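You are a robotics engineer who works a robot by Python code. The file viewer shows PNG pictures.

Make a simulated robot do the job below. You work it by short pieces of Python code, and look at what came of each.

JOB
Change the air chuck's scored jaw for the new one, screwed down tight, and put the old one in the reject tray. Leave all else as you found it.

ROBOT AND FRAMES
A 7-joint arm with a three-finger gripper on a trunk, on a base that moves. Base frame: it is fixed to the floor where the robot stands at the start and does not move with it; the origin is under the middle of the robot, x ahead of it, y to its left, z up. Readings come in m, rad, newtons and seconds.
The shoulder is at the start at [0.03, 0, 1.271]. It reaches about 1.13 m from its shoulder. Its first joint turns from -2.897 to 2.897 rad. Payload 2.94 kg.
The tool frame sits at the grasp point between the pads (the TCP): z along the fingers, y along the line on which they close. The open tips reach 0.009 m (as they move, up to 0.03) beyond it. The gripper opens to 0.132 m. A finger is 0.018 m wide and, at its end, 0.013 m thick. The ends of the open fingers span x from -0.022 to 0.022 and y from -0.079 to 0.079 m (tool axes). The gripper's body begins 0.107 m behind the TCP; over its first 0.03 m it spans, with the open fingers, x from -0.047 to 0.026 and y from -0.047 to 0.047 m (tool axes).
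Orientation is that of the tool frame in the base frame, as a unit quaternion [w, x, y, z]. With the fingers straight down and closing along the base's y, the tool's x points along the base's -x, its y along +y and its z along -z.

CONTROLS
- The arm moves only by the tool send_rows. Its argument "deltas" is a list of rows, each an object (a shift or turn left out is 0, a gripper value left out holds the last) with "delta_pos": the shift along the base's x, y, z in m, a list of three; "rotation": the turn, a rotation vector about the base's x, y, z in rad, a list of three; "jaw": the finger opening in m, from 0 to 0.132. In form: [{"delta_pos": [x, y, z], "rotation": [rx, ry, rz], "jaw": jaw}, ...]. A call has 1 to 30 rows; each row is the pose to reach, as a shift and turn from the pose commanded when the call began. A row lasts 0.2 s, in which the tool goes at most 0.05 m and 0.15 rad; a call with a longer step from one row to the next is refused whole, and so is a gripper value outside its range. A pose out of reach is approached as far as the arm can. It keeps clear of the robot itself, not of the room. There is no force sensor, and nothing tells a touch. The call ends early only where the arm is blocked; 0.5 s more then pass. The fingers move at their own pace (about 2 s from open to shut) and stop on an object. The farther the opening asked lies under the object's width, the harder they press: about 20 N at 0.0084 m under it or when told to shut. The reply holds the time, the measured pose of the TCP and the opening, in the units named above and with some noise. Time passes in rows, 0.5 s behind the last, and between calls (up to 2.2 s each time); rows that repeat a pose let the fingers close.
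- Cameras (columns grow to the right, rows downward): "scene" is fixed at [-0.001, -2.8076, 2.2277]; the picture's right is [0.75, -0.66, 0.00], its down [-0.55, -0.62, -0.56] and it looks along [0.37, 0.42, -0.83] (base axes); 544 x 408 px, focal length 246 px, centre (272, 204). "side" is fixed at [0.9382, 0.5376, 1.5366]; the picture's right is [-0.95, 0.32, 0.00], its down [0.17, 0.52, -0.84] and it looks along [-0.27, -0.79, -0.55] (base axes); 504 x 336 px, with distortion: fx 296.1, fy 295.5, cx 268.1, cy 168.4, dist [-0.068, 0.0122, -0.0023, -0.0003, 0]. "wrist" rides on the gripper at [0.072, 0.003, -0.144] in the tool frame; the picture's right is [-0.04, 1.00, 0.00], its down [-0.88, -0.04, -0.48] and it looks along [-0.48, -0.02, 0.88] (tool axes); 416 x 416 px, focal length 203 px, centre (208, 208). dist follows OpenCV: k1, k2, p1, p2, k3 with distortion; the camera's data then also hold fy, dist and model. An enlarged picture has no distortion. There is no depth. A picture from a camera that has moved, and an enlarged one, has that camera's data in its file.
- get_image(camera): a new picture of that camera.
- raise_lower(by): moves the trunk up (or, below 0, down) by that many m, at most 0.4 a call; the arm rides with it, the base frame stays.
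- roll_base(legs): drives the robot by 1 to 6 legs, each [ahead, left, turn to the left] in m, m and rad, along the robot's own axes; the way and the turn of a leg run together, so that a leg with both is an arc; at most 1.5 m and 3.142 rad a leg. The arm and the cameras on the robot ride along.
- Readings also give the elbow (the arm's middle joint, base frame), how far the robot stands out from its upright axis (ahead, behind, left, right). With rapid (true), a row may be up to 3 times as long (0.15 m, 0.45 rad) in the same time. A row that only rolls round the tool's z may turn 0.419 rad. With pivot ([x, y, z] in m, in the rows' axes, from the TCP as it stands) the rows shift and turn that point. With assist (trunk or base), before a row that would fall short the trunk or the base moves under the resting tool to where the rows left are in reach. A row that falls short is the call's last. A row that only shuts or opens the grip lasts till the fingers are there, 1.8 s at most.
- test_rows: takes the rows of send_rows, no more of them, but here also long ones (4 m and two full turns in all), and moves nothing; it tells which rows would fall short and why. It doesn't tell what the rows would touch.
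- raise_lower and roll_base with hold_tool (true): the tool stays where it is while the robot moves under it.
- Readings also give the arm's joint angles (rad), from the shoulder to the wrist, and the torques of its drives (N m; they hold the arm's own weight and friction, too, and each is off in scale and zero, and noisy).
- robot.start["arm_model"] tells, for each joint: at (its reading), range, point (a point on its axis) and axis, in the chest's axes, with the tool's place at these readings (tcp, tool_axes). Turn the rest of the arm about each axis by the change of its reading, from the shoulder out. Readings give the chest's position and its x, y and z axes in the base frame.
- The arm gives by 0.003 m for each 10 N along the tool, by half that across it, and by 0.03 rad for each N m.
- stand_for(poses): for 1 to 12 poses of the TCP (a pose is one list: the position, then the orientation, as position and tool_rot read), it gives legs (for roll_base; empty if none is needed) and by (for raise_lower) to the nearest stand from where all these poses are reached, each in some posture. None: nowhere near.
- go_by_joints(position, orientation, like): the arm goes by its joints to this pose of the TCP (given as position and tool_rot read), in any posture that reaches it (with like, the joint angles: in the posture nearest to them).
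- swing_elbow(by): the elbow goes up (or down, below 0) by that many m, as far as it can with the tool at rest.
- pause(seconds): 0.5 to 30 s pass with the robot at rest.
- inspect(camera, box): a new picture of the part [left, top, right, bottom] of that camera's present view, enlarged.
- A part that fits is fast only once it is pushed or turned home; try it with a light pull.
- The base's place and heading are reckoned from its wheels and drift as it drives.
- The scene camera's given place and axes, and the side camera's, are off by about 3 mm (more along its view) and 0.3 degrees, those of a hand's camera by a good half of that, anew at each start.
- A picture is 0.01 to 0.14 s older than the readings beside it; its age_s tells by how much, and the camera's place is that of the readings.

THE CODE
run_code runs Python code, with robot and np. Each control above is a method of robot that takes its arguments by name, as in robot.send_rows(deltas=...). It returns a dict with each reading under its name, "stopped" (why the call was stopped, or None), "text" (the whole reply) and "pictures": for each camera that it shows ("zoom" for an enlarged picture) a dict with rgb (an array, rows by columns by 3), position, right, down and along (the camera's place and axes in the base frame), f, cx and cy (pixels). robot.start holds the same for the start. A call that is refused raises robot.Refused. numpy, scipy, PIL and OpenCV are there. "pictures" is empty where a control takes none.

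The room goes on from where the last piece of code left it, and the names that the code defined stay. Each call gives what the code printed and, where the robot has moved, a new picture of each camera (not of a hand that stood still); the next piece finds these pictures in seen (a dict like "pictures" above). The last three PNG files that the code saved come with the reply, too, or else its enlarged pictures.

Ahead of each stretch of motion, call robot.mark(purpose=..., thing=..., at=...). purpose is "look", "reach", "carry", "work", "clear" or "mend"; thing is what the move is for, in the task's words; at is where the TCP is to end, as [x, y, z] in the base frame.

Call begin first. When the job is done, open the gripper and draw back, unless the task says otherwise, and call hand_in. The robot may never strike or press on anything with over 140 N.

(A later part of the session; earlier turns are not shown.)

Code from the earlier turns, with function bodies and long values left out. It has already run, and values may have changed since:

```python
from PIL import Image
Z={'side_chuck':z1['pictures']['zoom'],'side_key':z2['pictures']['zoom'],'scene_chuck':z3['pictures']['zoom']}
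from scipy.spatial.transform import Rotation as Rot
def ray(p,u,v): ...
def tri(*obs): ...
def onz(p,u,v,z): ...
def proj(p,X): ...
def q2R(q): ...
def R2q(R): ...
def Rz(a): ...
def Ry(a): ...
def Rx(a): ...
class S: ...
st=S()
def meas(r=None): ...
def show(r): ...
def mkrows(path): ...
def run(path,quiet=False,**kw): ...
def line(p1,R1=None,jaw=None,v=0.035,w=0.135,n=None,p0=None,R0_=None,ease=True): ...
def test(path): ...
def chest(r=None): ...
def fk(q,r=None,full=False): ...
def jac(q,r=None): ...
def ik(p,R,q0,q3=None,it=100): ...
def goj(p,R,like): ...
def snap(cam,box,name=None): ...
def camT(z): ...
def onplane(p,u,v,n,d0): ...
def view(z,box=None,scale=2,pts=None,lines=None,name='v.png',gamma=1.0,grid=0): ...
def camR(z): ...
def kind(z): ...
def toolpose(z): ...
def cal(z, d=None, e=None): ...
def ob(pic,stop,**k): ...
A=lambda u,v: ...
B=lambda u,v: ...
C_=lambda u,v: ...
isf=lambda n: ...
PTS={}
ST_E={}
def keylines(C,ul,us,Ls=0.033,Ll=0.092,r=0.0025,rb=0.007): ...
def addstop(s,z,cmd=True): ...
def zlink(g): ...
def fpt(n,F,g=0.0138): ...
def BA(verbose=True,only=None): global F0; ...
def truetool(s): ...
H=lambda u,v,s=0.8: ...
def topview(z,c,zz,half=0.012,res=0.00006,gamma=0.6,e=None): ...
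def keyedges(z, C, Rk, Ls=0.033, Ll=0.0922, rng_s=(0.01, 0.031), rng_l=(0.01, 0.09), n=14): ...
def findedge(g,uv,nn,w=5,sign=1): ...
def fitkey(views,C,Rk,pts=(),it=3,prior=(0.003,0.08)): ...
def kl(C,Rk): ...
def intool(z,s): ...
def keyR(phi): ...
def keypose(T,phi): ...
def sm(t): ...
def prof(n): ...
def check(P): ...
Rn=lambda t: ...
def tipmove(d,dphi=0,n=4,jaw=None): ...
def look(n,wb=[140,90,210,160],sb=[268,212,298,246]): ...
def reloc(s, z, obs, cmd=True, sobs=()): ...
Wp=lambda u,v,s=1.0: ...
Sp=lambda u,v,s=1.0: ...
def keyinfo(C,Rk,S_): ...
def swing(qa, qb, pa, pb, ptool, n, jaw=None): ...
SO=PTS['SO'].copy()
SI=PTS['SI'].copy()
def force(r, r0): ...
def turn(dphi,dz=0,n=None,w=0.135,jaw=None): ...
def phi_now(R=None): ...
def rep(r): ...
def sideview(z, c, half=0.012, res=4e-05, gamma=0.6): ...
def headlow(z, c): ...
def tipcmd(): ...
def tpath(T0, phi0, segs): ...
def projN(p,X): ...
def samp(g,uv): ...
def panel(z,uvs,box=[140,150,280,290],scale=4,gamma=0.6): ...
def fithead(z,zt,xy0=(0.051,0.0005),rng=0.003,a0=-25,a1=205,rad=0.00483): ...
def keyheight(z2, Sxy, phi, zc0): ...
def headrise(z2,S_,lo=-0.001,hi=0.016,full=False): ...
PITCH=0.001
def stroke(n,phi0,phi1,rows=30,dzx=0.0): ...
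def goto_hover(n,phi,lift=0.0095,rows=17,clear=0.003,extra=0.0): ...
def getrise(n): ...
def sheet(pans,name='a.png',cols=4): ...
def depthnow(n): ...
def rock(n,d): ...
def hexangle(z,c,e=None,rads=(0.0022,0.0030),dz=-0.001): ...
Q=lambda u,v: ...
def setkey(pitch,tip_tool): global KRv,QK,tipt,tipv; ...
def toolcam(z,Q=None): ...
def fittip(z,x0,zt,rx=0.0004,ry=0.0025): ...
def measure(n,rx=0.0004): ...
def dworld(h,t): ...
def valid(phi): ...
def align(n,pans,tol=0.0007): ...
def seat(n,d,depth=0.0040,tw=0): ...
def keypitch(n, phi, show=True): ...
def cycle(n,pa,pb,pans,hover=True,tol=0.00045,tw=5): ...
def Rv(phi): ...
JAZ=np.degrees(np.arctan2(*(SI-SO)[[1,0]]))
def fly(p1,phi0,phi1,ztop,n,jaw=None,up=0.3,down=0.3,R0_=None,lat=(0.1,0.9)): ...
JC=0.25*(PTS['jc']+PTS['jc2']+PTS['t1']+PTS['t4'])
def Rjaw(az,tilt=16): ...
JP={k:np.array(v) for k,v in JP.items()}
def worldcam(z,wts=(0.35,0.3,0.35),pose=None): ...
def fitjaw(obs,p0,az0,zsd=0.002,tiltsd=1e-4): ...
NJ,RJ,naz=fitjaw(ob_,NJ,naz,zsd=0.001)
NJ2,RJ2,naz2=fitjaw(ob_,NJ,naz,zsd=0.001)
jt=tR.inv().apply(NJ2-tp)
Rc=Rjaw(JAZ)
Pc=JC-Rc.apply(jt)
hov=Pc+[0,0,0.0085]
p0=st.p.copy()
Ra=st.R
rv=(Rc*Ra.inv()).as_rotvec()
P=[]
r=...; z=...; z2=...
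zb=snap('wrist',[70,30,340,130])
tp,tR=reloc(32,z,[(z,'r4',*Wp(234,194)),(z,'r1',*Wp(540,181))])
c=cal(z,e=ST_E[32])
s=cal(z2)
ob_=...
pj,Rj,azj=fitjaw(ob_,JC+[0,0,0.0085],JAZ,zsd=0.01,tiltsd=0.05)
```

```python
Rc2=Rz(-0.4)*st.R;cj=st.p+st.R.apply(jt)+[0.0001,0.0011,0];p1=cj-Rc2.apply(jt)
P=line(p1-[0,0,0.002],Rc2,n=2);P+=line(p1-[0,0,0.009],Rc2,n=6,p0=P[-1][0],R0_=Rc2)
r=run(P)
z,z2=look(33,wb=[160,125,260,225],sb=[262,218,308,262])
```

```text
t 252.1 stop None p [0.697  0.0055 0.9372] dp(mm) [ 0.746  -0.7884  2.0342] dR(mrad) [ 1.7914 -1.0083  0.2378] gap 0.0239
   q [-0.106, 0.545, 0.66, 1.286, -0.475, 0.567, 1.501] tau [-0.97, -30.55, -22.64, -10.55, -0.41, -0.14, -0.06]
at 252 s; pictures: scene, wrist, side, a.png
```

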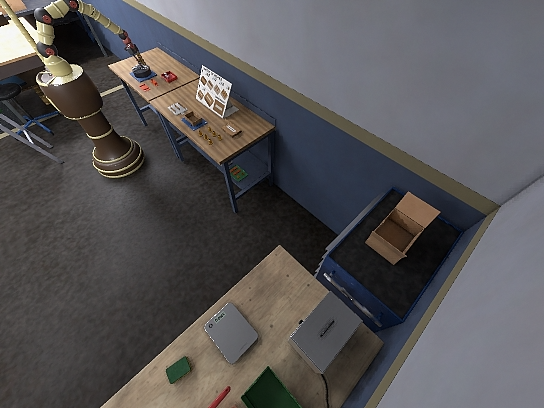

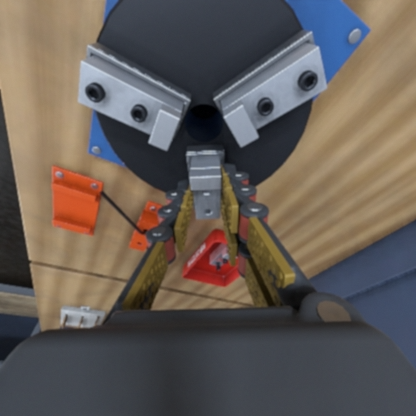

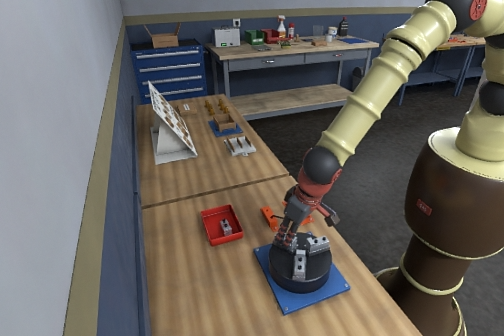

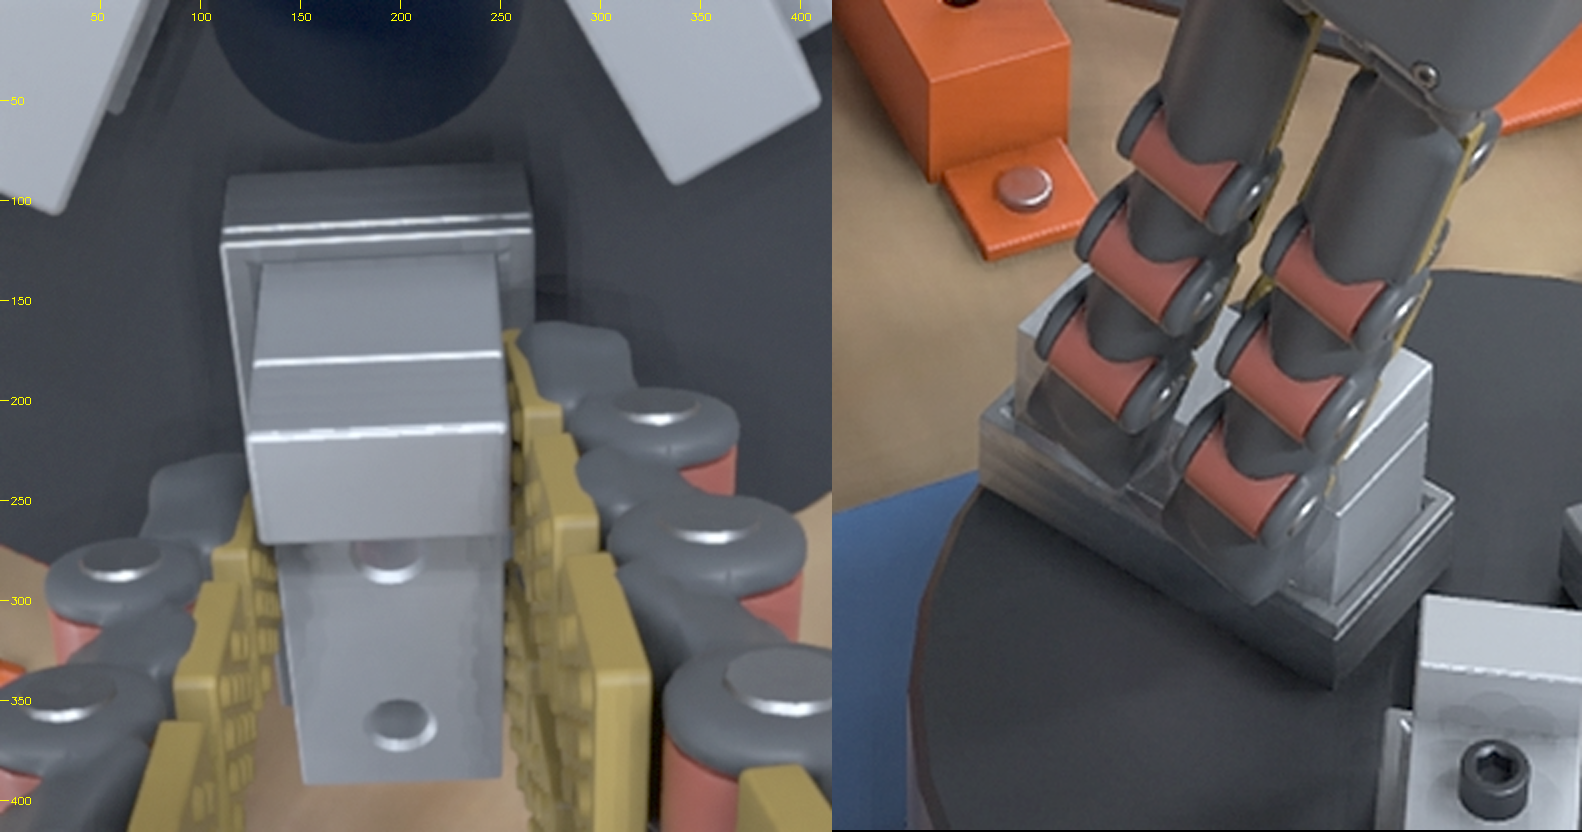

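```python
s=cal(z2);tp,tR=reloc(33,z,[(z,'r4',*Wp(221,245)),(z,'r1',*Wp(533,229))]);c=cal(z,e=ST_E[33])
ob_=[(c,n,u/2,v/2,0.8) for n,u,v in[('miL',253,364),('miR',501,353),('tiL',246,438),('tiR',507,425),('toL',259,544),('toR',505,535),('moL',303,784),('moR',503,778),('ho',400,725)]]
ob_+=[(s,n,*Sp(u,v,0.8)) for n,u,v in[('miR',1339,515),('miL',1427,421),('tiL',1432,364),('moR',1017,328)]]
pj,Rj,azj=fitjaw(ob_,JC,JAZ,zsd=0.01,tiltsd=0.05);print((pj-JC)*1000)
s=cal(Z['s30']);w=worldcam(Z['w29'],pose=st.p29)
ob_=[(s,n,u/2,v/2,0.8) for n,u,v in[('tiR',492,424),('tiL',610,392),('toR',477,380),('toL',594,351),('moR',424,268),('moL',538,241),('miR',497,468),('miL',613,436)]]
ob_+=[(w,n,u/2,v/2,3) for n,u,v in[('tiL',240,228),('tiR',505,215),('moL',295,709),('moR',508,702)]]
OJ,ORj,oaz=fitjaw(ob_,[0.84,-0.179,0.8438],92.5,zsd=0.001)
def onaxis(c,u,v,xy):
    o,d=ray(c,u,v);k=((xy[:2]-o[:2])@d[:2])/(d[:2]@d[:2]);return o+k*d
TO=onaxis(s,487/2,238/2,OJ+ORj.apply(JP['ho']));TI=onaxis(s,519/2,322/2,OJ+ORj.apply(JP['hi']));print(TO,TI,TO[2]-OJ[2],TI[2]-OJ[2])
if abs(pj[2]-JC[2])<0.0008:
    robot.mark(purpose='clear',thing='new jaw',at=list(map(float,st.p+[0,0,0.04])))
    r=run([(st.p+[0,0,0.001],st.R,0.037)]*3,quiet=True)
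    phs=-117.;pg=np.r_[TO[:2],TO[2]-0.0065+0.0268]-Rv(phs).apply([0,0.001,0]);pre=pg+[0,0,0.016]
    P=line(st.p+[0,0,0.02]-0.015*st.R.apply([0,0,1]),n=3,ease=False);p0=P[-1][0];Ra=st.R;rv=(Rv(phs)*Ra.inv()).as_rotvec()
    for t in prof(14):
        q=sm(t*1.15);p=p0+(pre-p0)*q;p[2]=p0[2]+0.008*np.sin(np.pi*min(1,2*t))+(pre[2]-p0[2])*sm((t-0.35)/0.65);P.append((p,Rot.from_rotvec(rv*(0.5*q+0.5*t))*Ra,0.037 if t<0.15 else 0.019))
    check(P);r=test(P+[(pg,Rv(phs),None)])
    if 'every row' in r['text']:
        robot.mark(purpose='reach',thing='outer screw',at=list(map(float,pg)))
        r=run(P)
        z,z2=look(34,wb=[165,150,255,240],sb=[205,200,245,240])
        Z['s34_new']=snap('side',[268,226,304,258]);view(Z['s34_new'],scale=1.6,name='b.png',gamma=0.8)
```

```text
stop 33 tool [0.696  0.0056 0.9367] off cmd [-0.2378 -0.6524  1.556 ] [ 0.9974 -0.7859  1.0249] res 0.9215165165254575
jaw [ 0.7012 -0.0028  0.9187] az 122.8 tilt [-0.09 -0.46] res 1.3 sd [0.1 0.1 0.2 2.1 4.  4.8]
[-0.1523  0.2295  0.3596]
jaw [ 0.8395 -0.179   0.845 ] az 92.3 tilt [-0. -0.] res 1.3 sd [0.1 0.4 0.5 4.  0.1 0.1]
[ 0.8404 -0.199   0.8584] [ 0.8394 -0.1732  0.8584] 0.013346565205925143 0.013333289854785657
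rows 17 max step [0.0376 0.1191]
every row is in reach
t 257.8 stop None p [ 0.8406 -0.1988  0.8949] dp(mm) [ 1.0744 -0.2551  0.2125] dR(mrad) [-1.0447  1.7049  3.2286] gap 0.0186
   q [0.243, 1.253, 0.22, 0.567, 0.002, 1.094, 1.796] tau [-0.18, -41.74, -26.6, -14.04, -0.12, -0.1, -0.1]
at 258 s; pictures: scene, wrist, side, a.png, b.png
```

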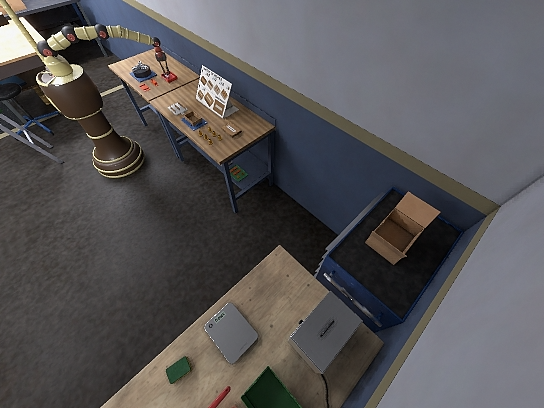

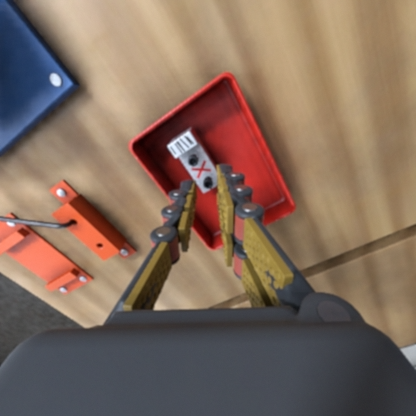

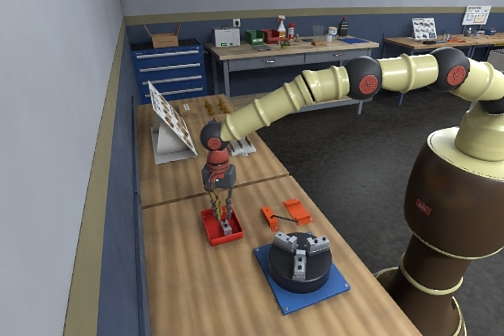

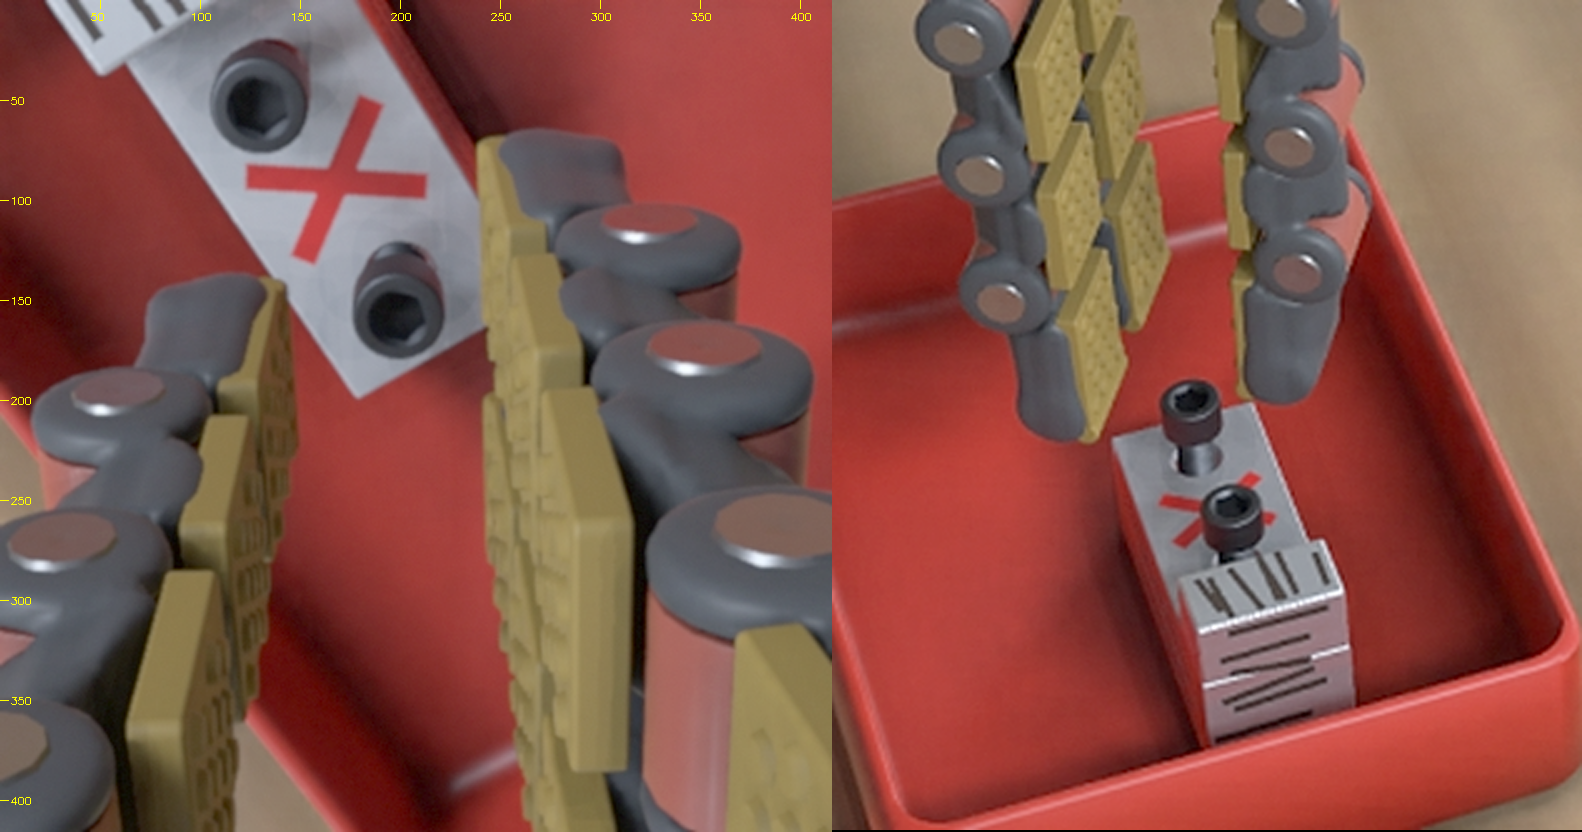

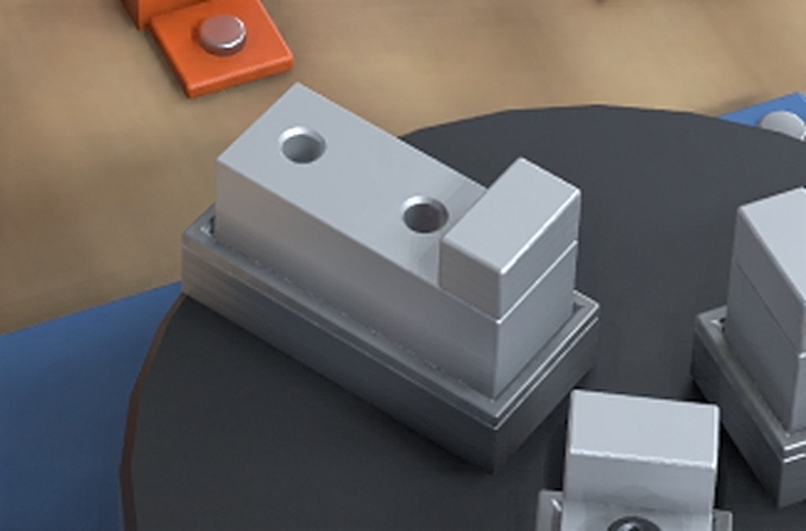

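```python
def toolfrom(sn_,z,z2,caps,wobs=()):
    return reloc(sn_,z,[(z2,n,*Sp(u,v,0.8)) for n,(u,v) in caps.items()]+list(wobs))
tp,tR=toolfrom(34,z,z2,{'Fp1':(1000,301),'Fp2':(979,175),'Fp3':(959,43),'Tp1':(1298,273),'Tp2':(1288,146)})
c=cal(z,e=ST_E[34]);s=cal(z2)
HO,e1=tri((c,398/2,317/2),(s,*Sp(1191,398)[:2]));HI,e2=tri((c,258/2,108/2),(s,*Sp(1232,504)[:2]));T3,e3=tri((c,101/2,77/2),(s,*Sp(1326,540)[:2]));J3,e4=tri((c,358/2,398/2),(s,*Sp(1255,403)[:2]))
print(HO,e1,HI,e2,T3,e3,J3,e4);ht=tR.inv().apply(HO-tp);print('head in tool',ht*1000)
goal=np.array([0,0.0008,0.0263-0.0068]);d=tR.apply(ht-goal);print(d*1000)
P=line(st.p+d*[1,1,0.35],n=2);P+=line(st.p+d,n=4,p0=P[-1][0])
r=run(P)
z,z2=look(35,wb=[175,160,245,230],sb=[205,200,245,240])
```

```text
stop 34 tool [ 0.8394 -0.1988  0.8951] off cmd [-0.0771 -0.2569  0.4555] [0.2767 0.634  2.6719] res 1.1491667427979024
[ 0.8405 -0.1987  0.8589] [0.0001, 0.0001] [ 0.8392 -0.173   0.8587] [0.0, 0.0] [ 0.8265 -0.1634  0.8556] [0.0001, 0.0001] [ 0.8286 -0.2104  0.8438] [0.0002, 0.0002]
head in tool [ 0.5829  0.8957 36.2065]
[  0.338    0.4814 -16.7066]
t 259.5 stop None p [ 0.8404 -0.1994  0.8792] dp(mm) [ 0.5364 -1.3365  1.219 ] dR(mrad) [-1.0447  1.7049  3.2286] gap 0.0186
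   q [0.241, 1.286, 0.215, 0.548, 0.002, 1.087, 1.796] tau [-0.24, -42.11, -25.74, -13.09, -0.05, -0.22, -0.13]
at 259 s; pictures: scene, wrist, side, a.png
```

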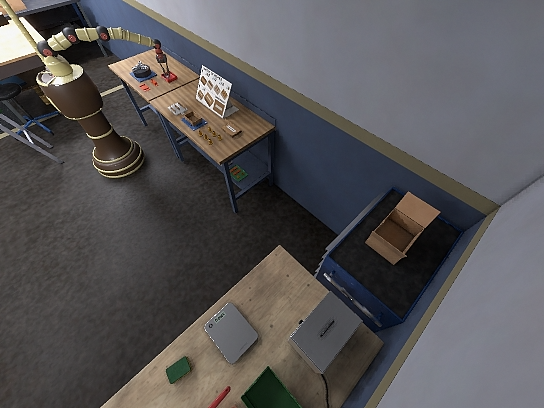

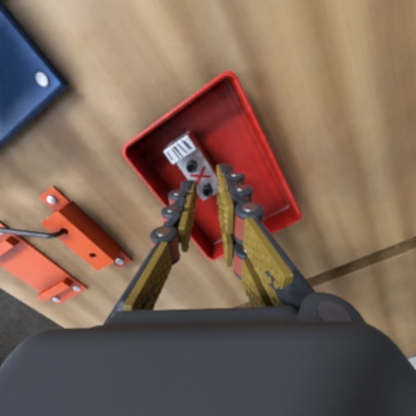

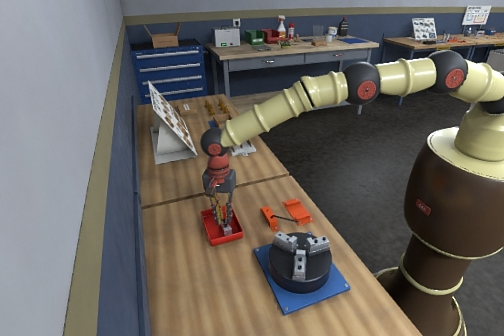

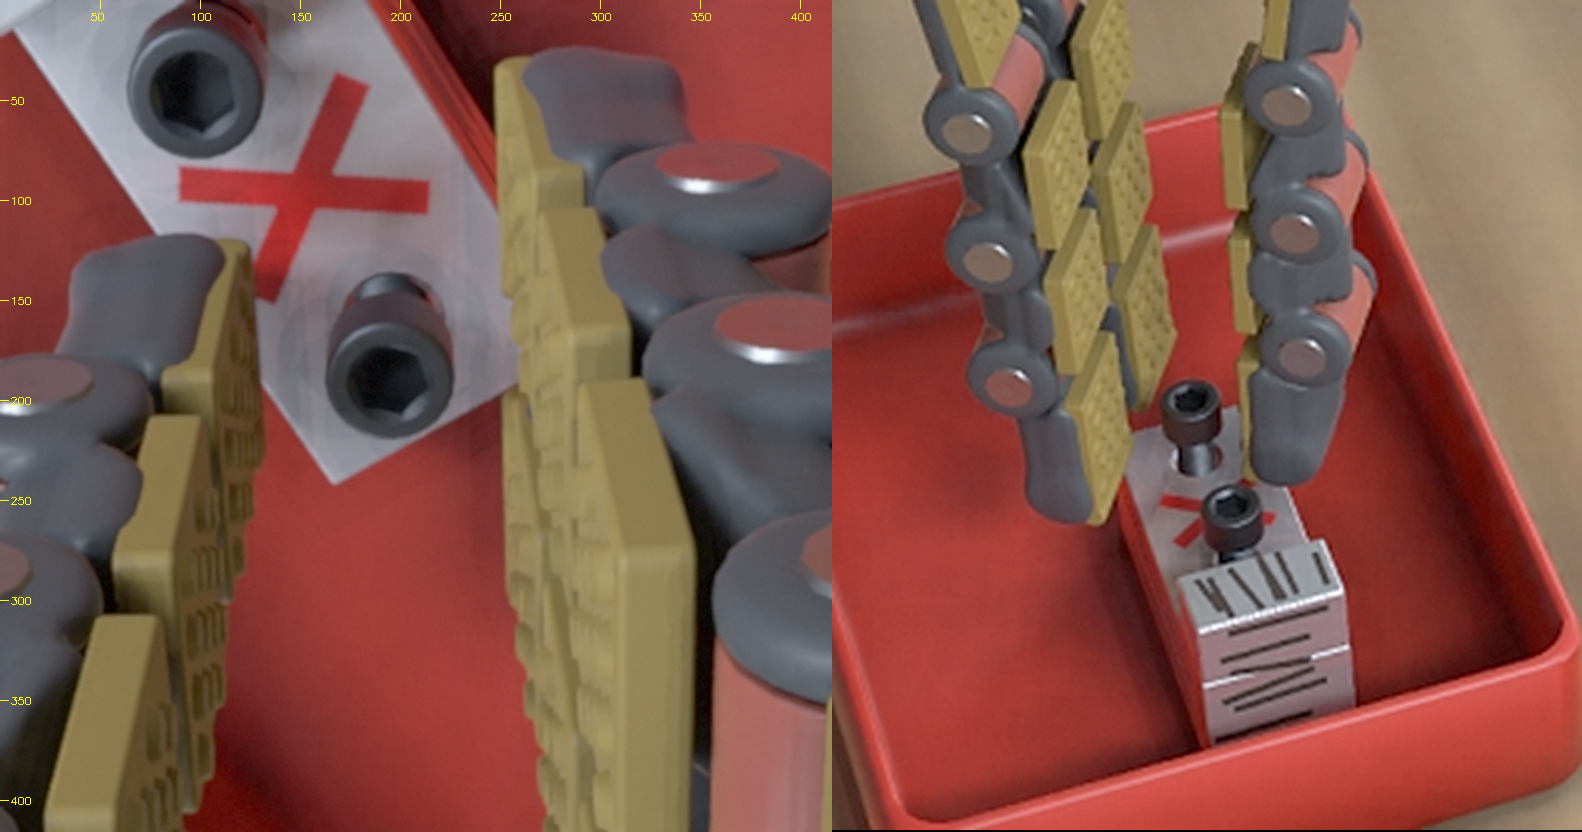

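```python
tp,tR=toolfrom(35,z,z2,{'Fp1':(1008,387),'Fp2':(988,263),'Fp3':(967,132),'Tp1':(1302,357),'Tp2':(1294,232),'Tp3':(1285,104)},wobs=[(z,HO,389/2,385/2,1.0),(z,HI,195/2,98/2,1.0),(z,J3,334/2,486/2,1.0)])
ht=tR.inv().apply(HO-tp);print('head in tool',ht*1000)
d=tR.apply(ht-goal)*[0.6,0.6,0.8];print(d*1000)
r=run([(st.p+d,st.R,0.0)]*4)
z,z2=look(36,wb=[175,160,245,230],sb=[205,200,245,240])
```

```text
stop 35 tool [ 0.84   -0.1981  0.8785] off cmd [ 0.1551 -0.0088  0.5413] [-0.3697  1.2556  2.6108] res 0.6794491075012843
head in tool [-0.3094  0.7101 19.586 ]
[-0.132  -0.1413 -0.0685]
t 261.0 stop None p [ 0.84   -0.1997  0.8789] dp(mm) [ 0.2685 -1.4952  0.9875] dR(mrad) [0.6601 2.7496 3.2286] gap 0.0068
   q [0.243, 1.29, 0.213, 0.546, 0.002, 1.089, 1.796] tau [-0.53, -41.97, -25.99, -13.64, -0.11, -0.14, -0.09]
at 261 s; pictures: scene, wrist, side, a.png
```

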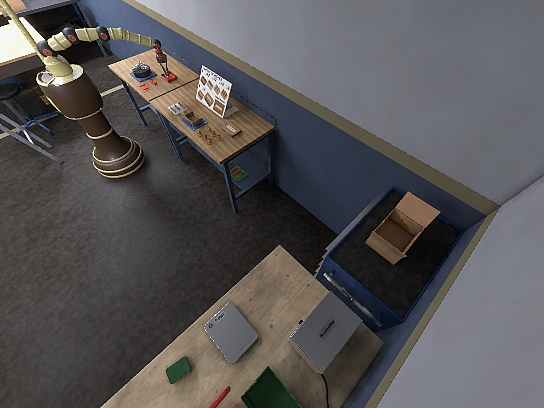

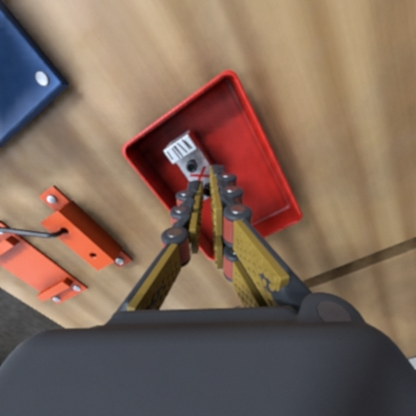

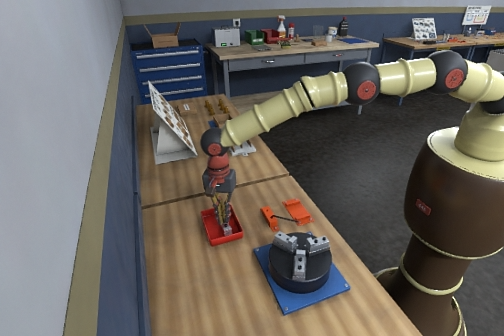

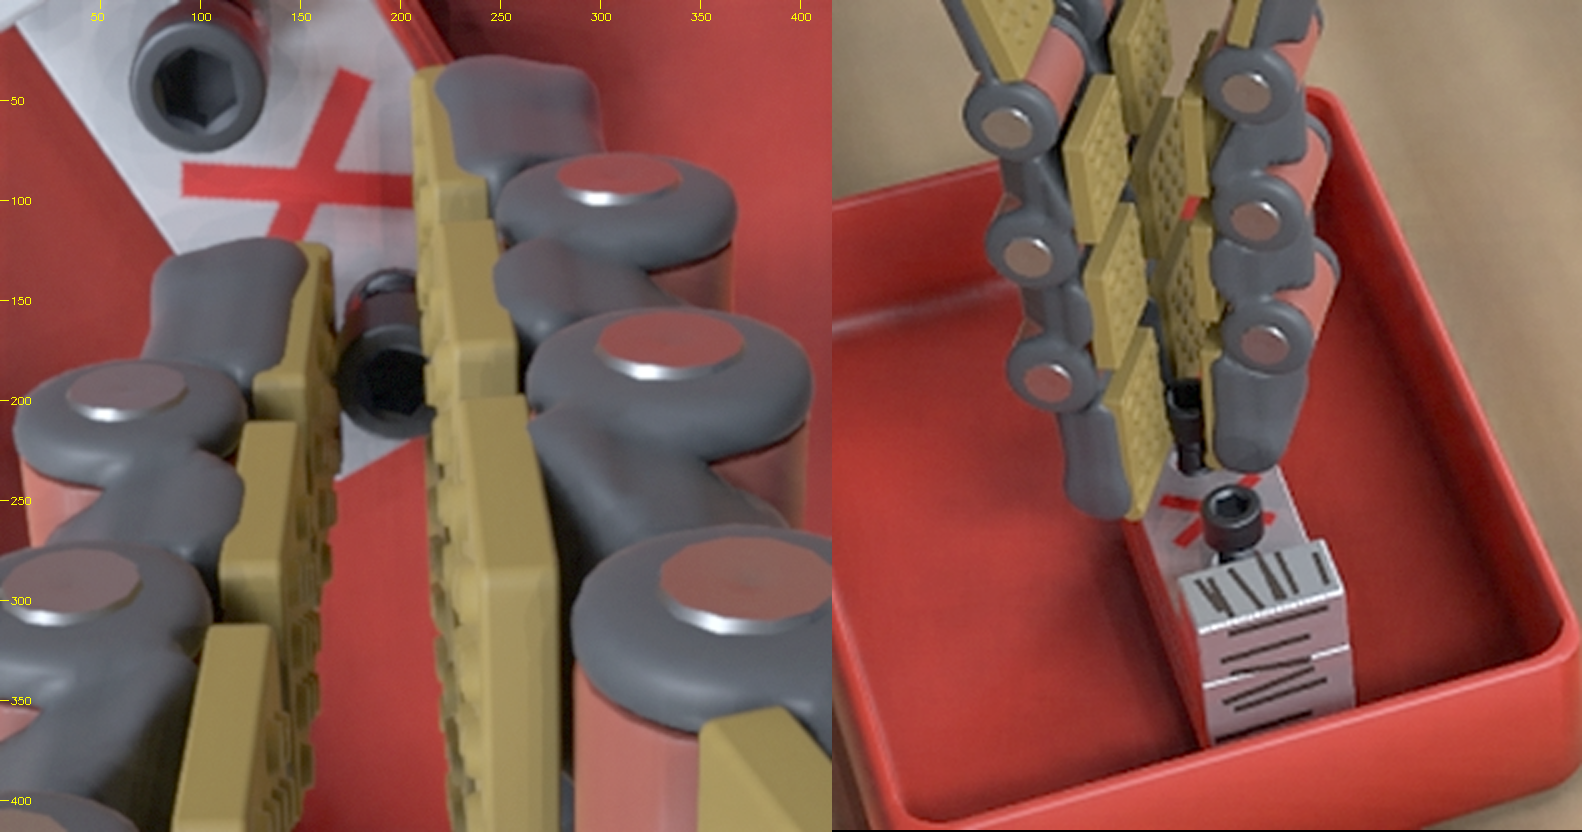

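```python
stip=np.array([0,0.0015,0.0546]);hole=np.r_[SO[:2],0.9183]
hov=hole+[0,0,0.0035]-Rv(phs).apply(stip)
P=line(st.p+[0,0,0.032],n=5,ease=False);p0=P[-1][0]
for t in prof(13):
    q=sm((t-0.05)/0.85);p=p0+(hov-p0)*q;p[2]=p0[2]+(0.992-p0[2])*sm(t/0.55+0.12*(1-t))+(hov[2]-0.992)*sm((t-0.7)/0.3);P.append((p,Rv(phs),None))
check(P)
for p,R,_ in P[4::2]:print(p+R.apply(stip))
robot.mark(purpose='carry',thing='outer screw',at=list(map(float,hov-[0,0,0.028])))
r=run(P)
z,z2=look(37,wb=[180,150,240,210],sb=[265,212,301,248])
Z['s37_tray']=snap('side',[205,205,245,245])
```

```text
rows 18 max step [0.0356 0.    ]
[ 0.8411 -0.1989  0.8553]
[ 0.8399 -0.1972  0.8717]
[ 0.8185 -0.1674  0.9073]
[ 0.7811 -0.1155  0.9348]
[ 0.7423 -0.0614  0.9374]
[ 0.7161 -0.025   0.9325]
[ 0.7123 -0.0197  0.9223]
t 265.8 stop None p [ 0.7122 -0.0193  0.9749] dp(mm) [ 1.2281 -0.2966 -1.5   ] dR(mrad) [-1.0447  1.7049  3.2286] gap 0.0068
   q [0.03, 0.613, 0.539, 1.189, 0.002, 0.798, 2.007] tau [-0.14, -33.86, -23.87, -11.55, -0.14, -0.25, -0.14]
at 266 s; pictures: scene, wrist, side, a.png
```

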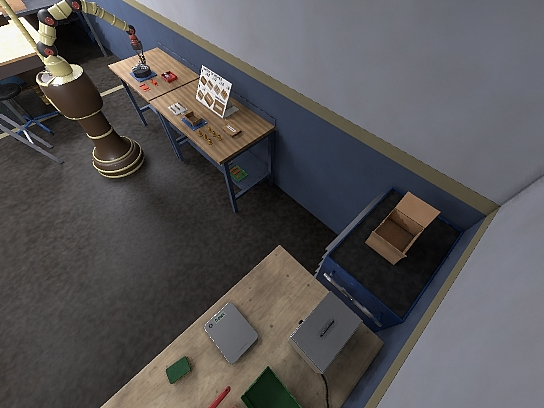

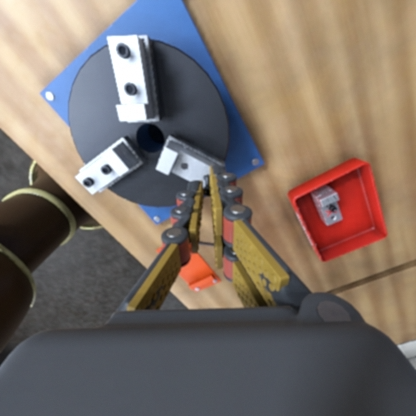

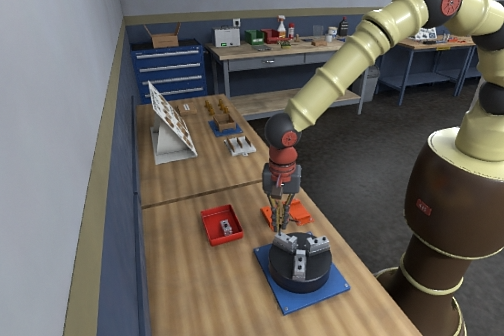

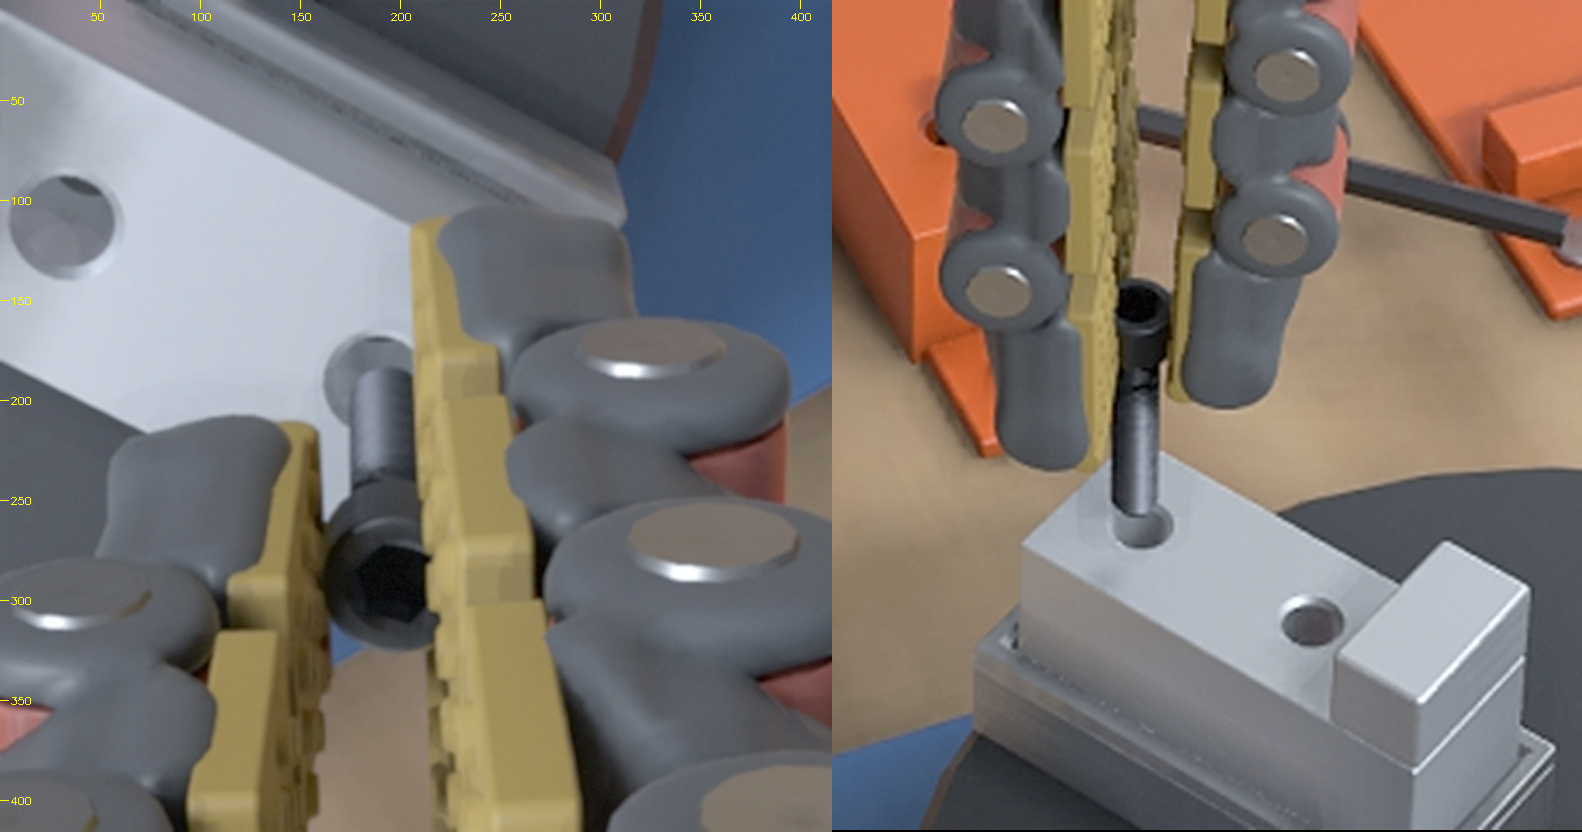

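```python
holeI=np.r_[SI[:2],0.9183]
tp,tR=toolfrom(37,z,z2,{'Fp1':(998,291),'Fp2':(995,127),'Tp1':(1274,240),'Tp2':(1287,76)},wobs=[(z,hole,376/2,381/2,1.0),(z,holeI,67/2,228/2,1.0)])
c=cal(z,e=ST_E[37]);s=cal(z2)
Hh,e1=tri((c,376/2,381/2),(s,*Sp(1143,526)[:2]));Tp,e2=tri((c,385/2,400/2),(s,*Sp(1135,499)[:2]));Hd,e3=tri((c,392/2,586/2),(s,*Sp(1138,302)[:2]))
print(Hh-hole,e1,(Tp-Hh)*1000,e2,(Hd-Tp)*1000,e3,tR.inv().apply(Tp-tp)*1000,tR.inv().apply(Hd-tp)*1000)
```

```text
stop 37 tool [ 0.7122 -0.0194  0.9755] off cmd [ 1.2236 -0.3795 -0.9208] [-0.3234  0.0549  3.4174] res 1.7784226122115498
[-0.0004  0.0004  0.0002] [0.0003, 0.0003] [ 0.9329 -0.1199  4.9268] [0.0001, 0.0001] [ 0.2878 -0.3957 33.2415] [0.0001, 0.0001] [ 0.2577  0.5976 52.0848] [ 0.0239  1.0362 18.8434]
at 266 s; pictures: none, as the robot has not moved
```

```python
p1=st.p+[-0.0008,0.0001,-0.002]
P=line(p1,n=2);P+=line(p1-[0,0,0.010],n=4,p0=p1)
r=run(P);z,z2=look(38,wb=[180,150,240,210],sb=[265,212,301,248])
```

```text
t 267.4 stop None p [ 0.7094 -0.0188  0.9653] dp(mm) [-0.7719  0.1034  0.9   ] dR(mrad) [-1.0447  1.7049  3.2286] gap 0.0068
   q [0.03, 0.623, 0.546, 1.189, 0.0, 0.78, 2.007] tau [0.18, -33.68, -23.71, -11.31, -0.21, -0.16, -0.12]
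at 268 s; pictures: scene, wrist, side, a.png
```

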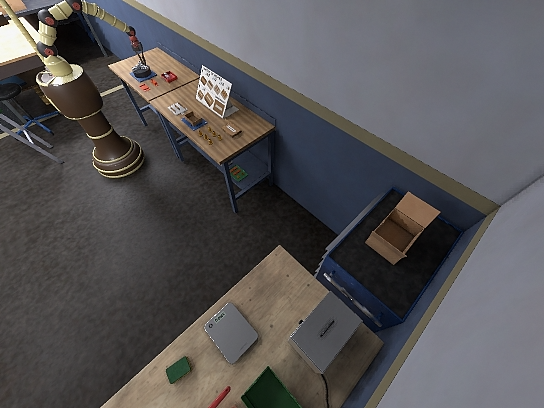

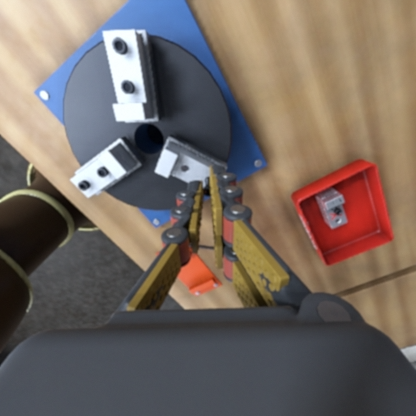

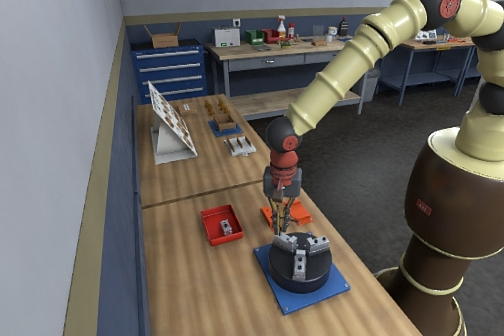

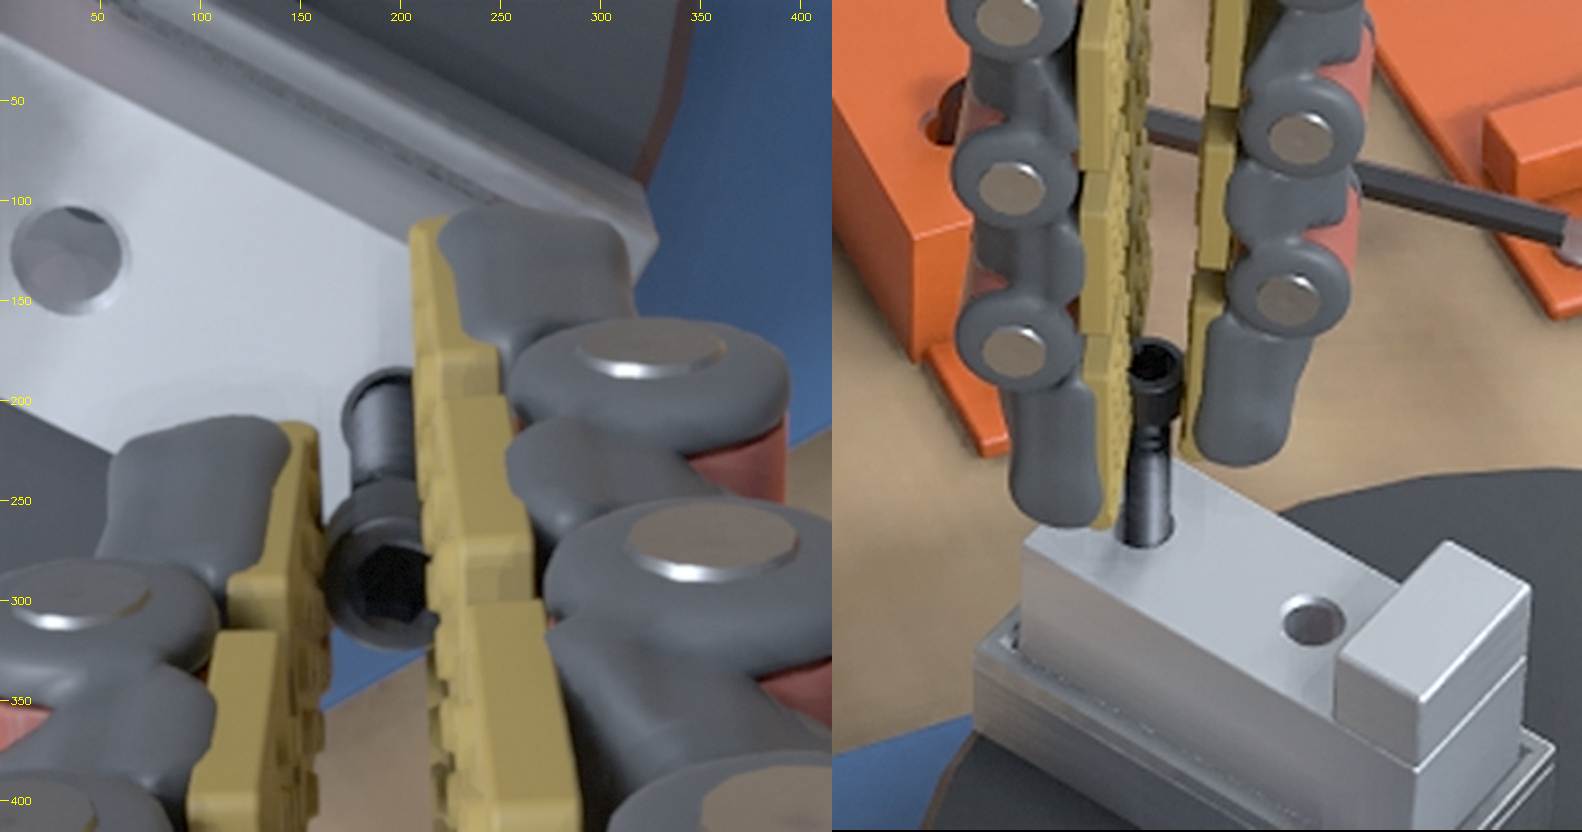

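```python
p1=st.p+[0.0007,-0.0003,-0.003]
P=line(p1,n=2);P+=line(p1-[0,0,0.0145],n=6,p0=p1)
r=run(P);z,z2=look(39,wb=[180,150,240,210],sb=[265,212,301,248])
tp,tR=toolpose(z);print(tp)
```

```text
t 269.4 stop None p [ 0.712  -0.0182  0.9482] dp(mm) [1.1281 1.0034 1.3   ] dR(mrad) [0.6601 2.7496 3.2286] gap 0.0068
   q [0.03, 0.651, 0.552, 1.175, 0.002, 0.761, 2.005] tau [1.81, -33.46, -22.58, -10.73, -0.47, -0.26, -0.12]
[ 0.7107 -0.0167  0.9478]
at 269 s; pictures: scene, wrist, side, a.png
```

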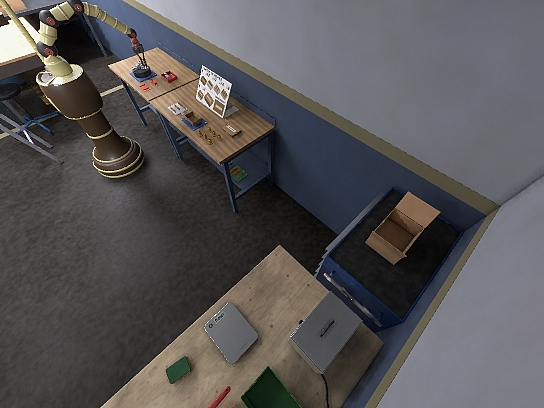

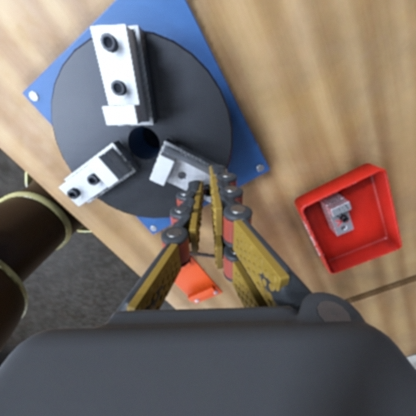

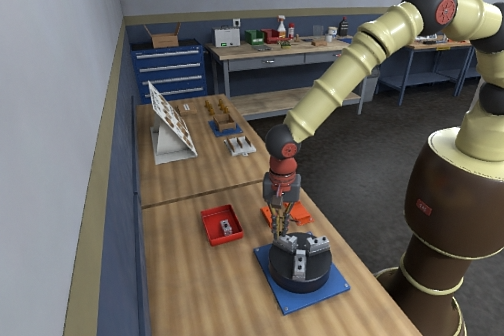

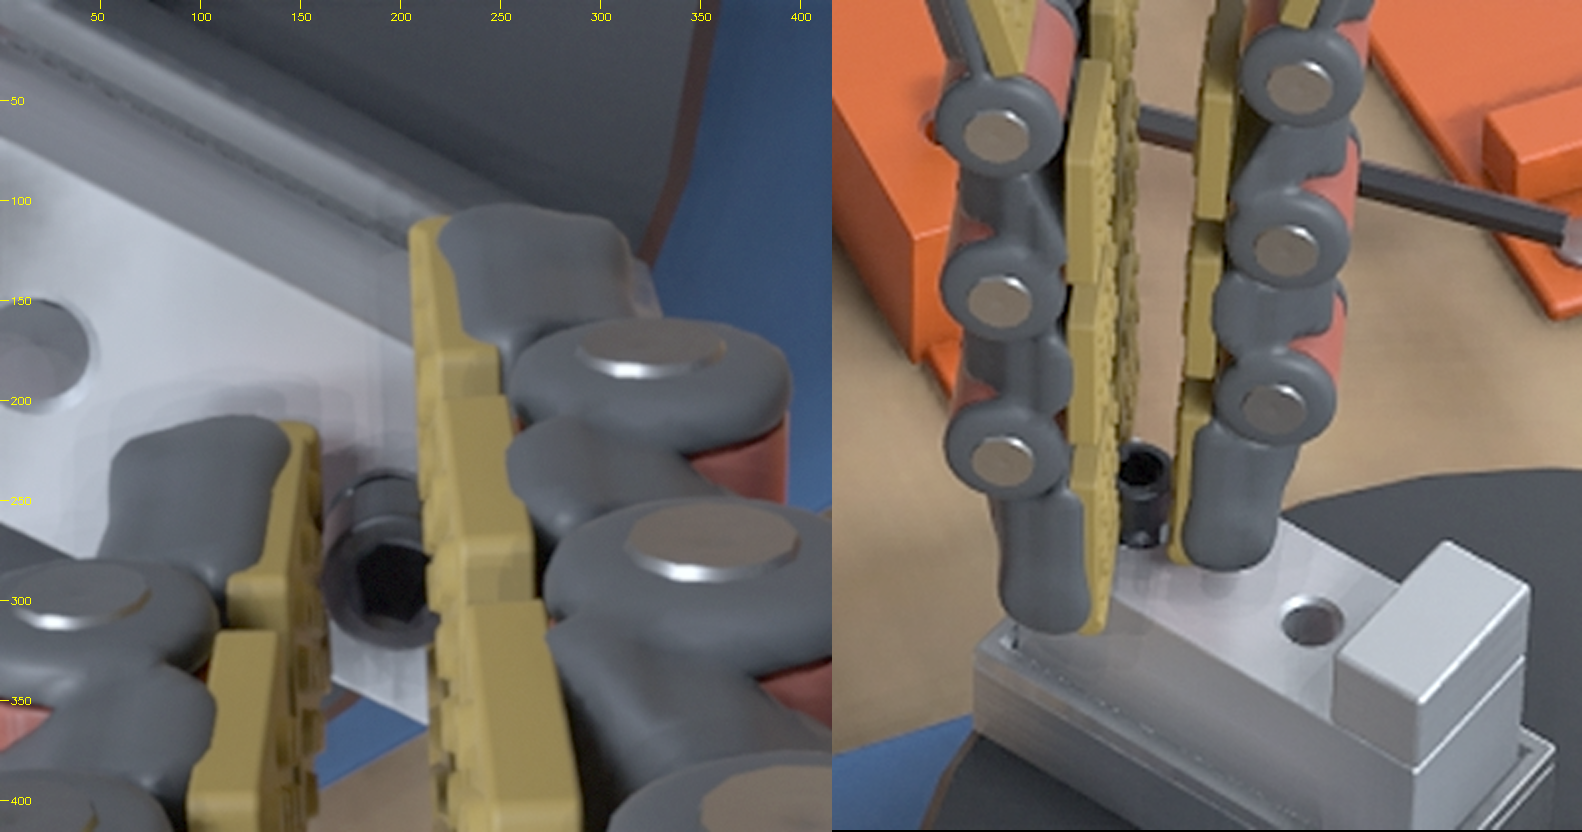

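```python
hy=np.array([0,0.0012,0]);st.phi=-117.
def fpose(phi,ztcp,xy=None):
    R=Rv(phi);return np.r_[(SO if xy is None else xy)[:2],ztcp]-R.apply(hy),R
def fback(phi1,ztcp,rows=15):
    P=[(st.p+[0,0,0.0005],st.R,0.0165)]*3;z0=st.p[2]+0.0005;ph0=st.phi
    for t in prof(rows):P.append((*fpose(ph0+(phi1-ph0)*t,z0+0.0015*np.sin(np.pi*t)+(ztcp-z0)*t),0.0165))
    r=run(P,quiet=True,rapid=True);st.phi=phi1;return r
def fturn(phi1,rows=20,press=0.0006):
    r=run([(st.p,st.R,0.0)]*3,quiet=True);print(' gap',r['finger_gap']);z0=st.p[2];ph0=st.phi;P=[]
    if not 0.005<r['finger_gap']<0.0095:return None
    for t in prof(rows):P.append((*fpose(ph0+(phi1-ph0)*t,z0-press*sm(t*5)+PITCH*(phi1-ph0)/360*t),None))
    r=run(P,quiet=True,rapid=True);st.phi=phi1;rep(r);return r
robot.mark(purpose='work',thing='outer screw (run in by the fingers)',at=[float(SO[0]),float(SO[1]),0.9475])
r=fback(165,0.9280-0.0058+0.0263);rep(r)
z=snap('wrist',[175,160,245,230]);a=view(z,scale=1.5,name=None,gamma=0.6)
r=fturn(-112)
z,z2=look(40,wb=[180,150,240,210],sb=[265,212,301,248]);Image.fromarray(a).save('b.png')
```

```text
phi cmd 165.0 meas 165.3 defl tool mm [-0.4  0.4  0.1] rot [ 0.  0. -5.] gap 0.0159 tau [0.07, -33.85, -23.44, -11.29, -0.18, -0.07, -0.09]
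 gap 0.0073
phi cmd -112.0 meas -112.0 defl tool mm [-0.  -0.2 -0.5] rot [4. 1. 0.] gap 0.0062 tau [1.29, -34.17, -23.96, -12.14, -0.57, -0.12, -0.12]
at 280 s; pictures: scene, wrist, side, a.png, b.png
```

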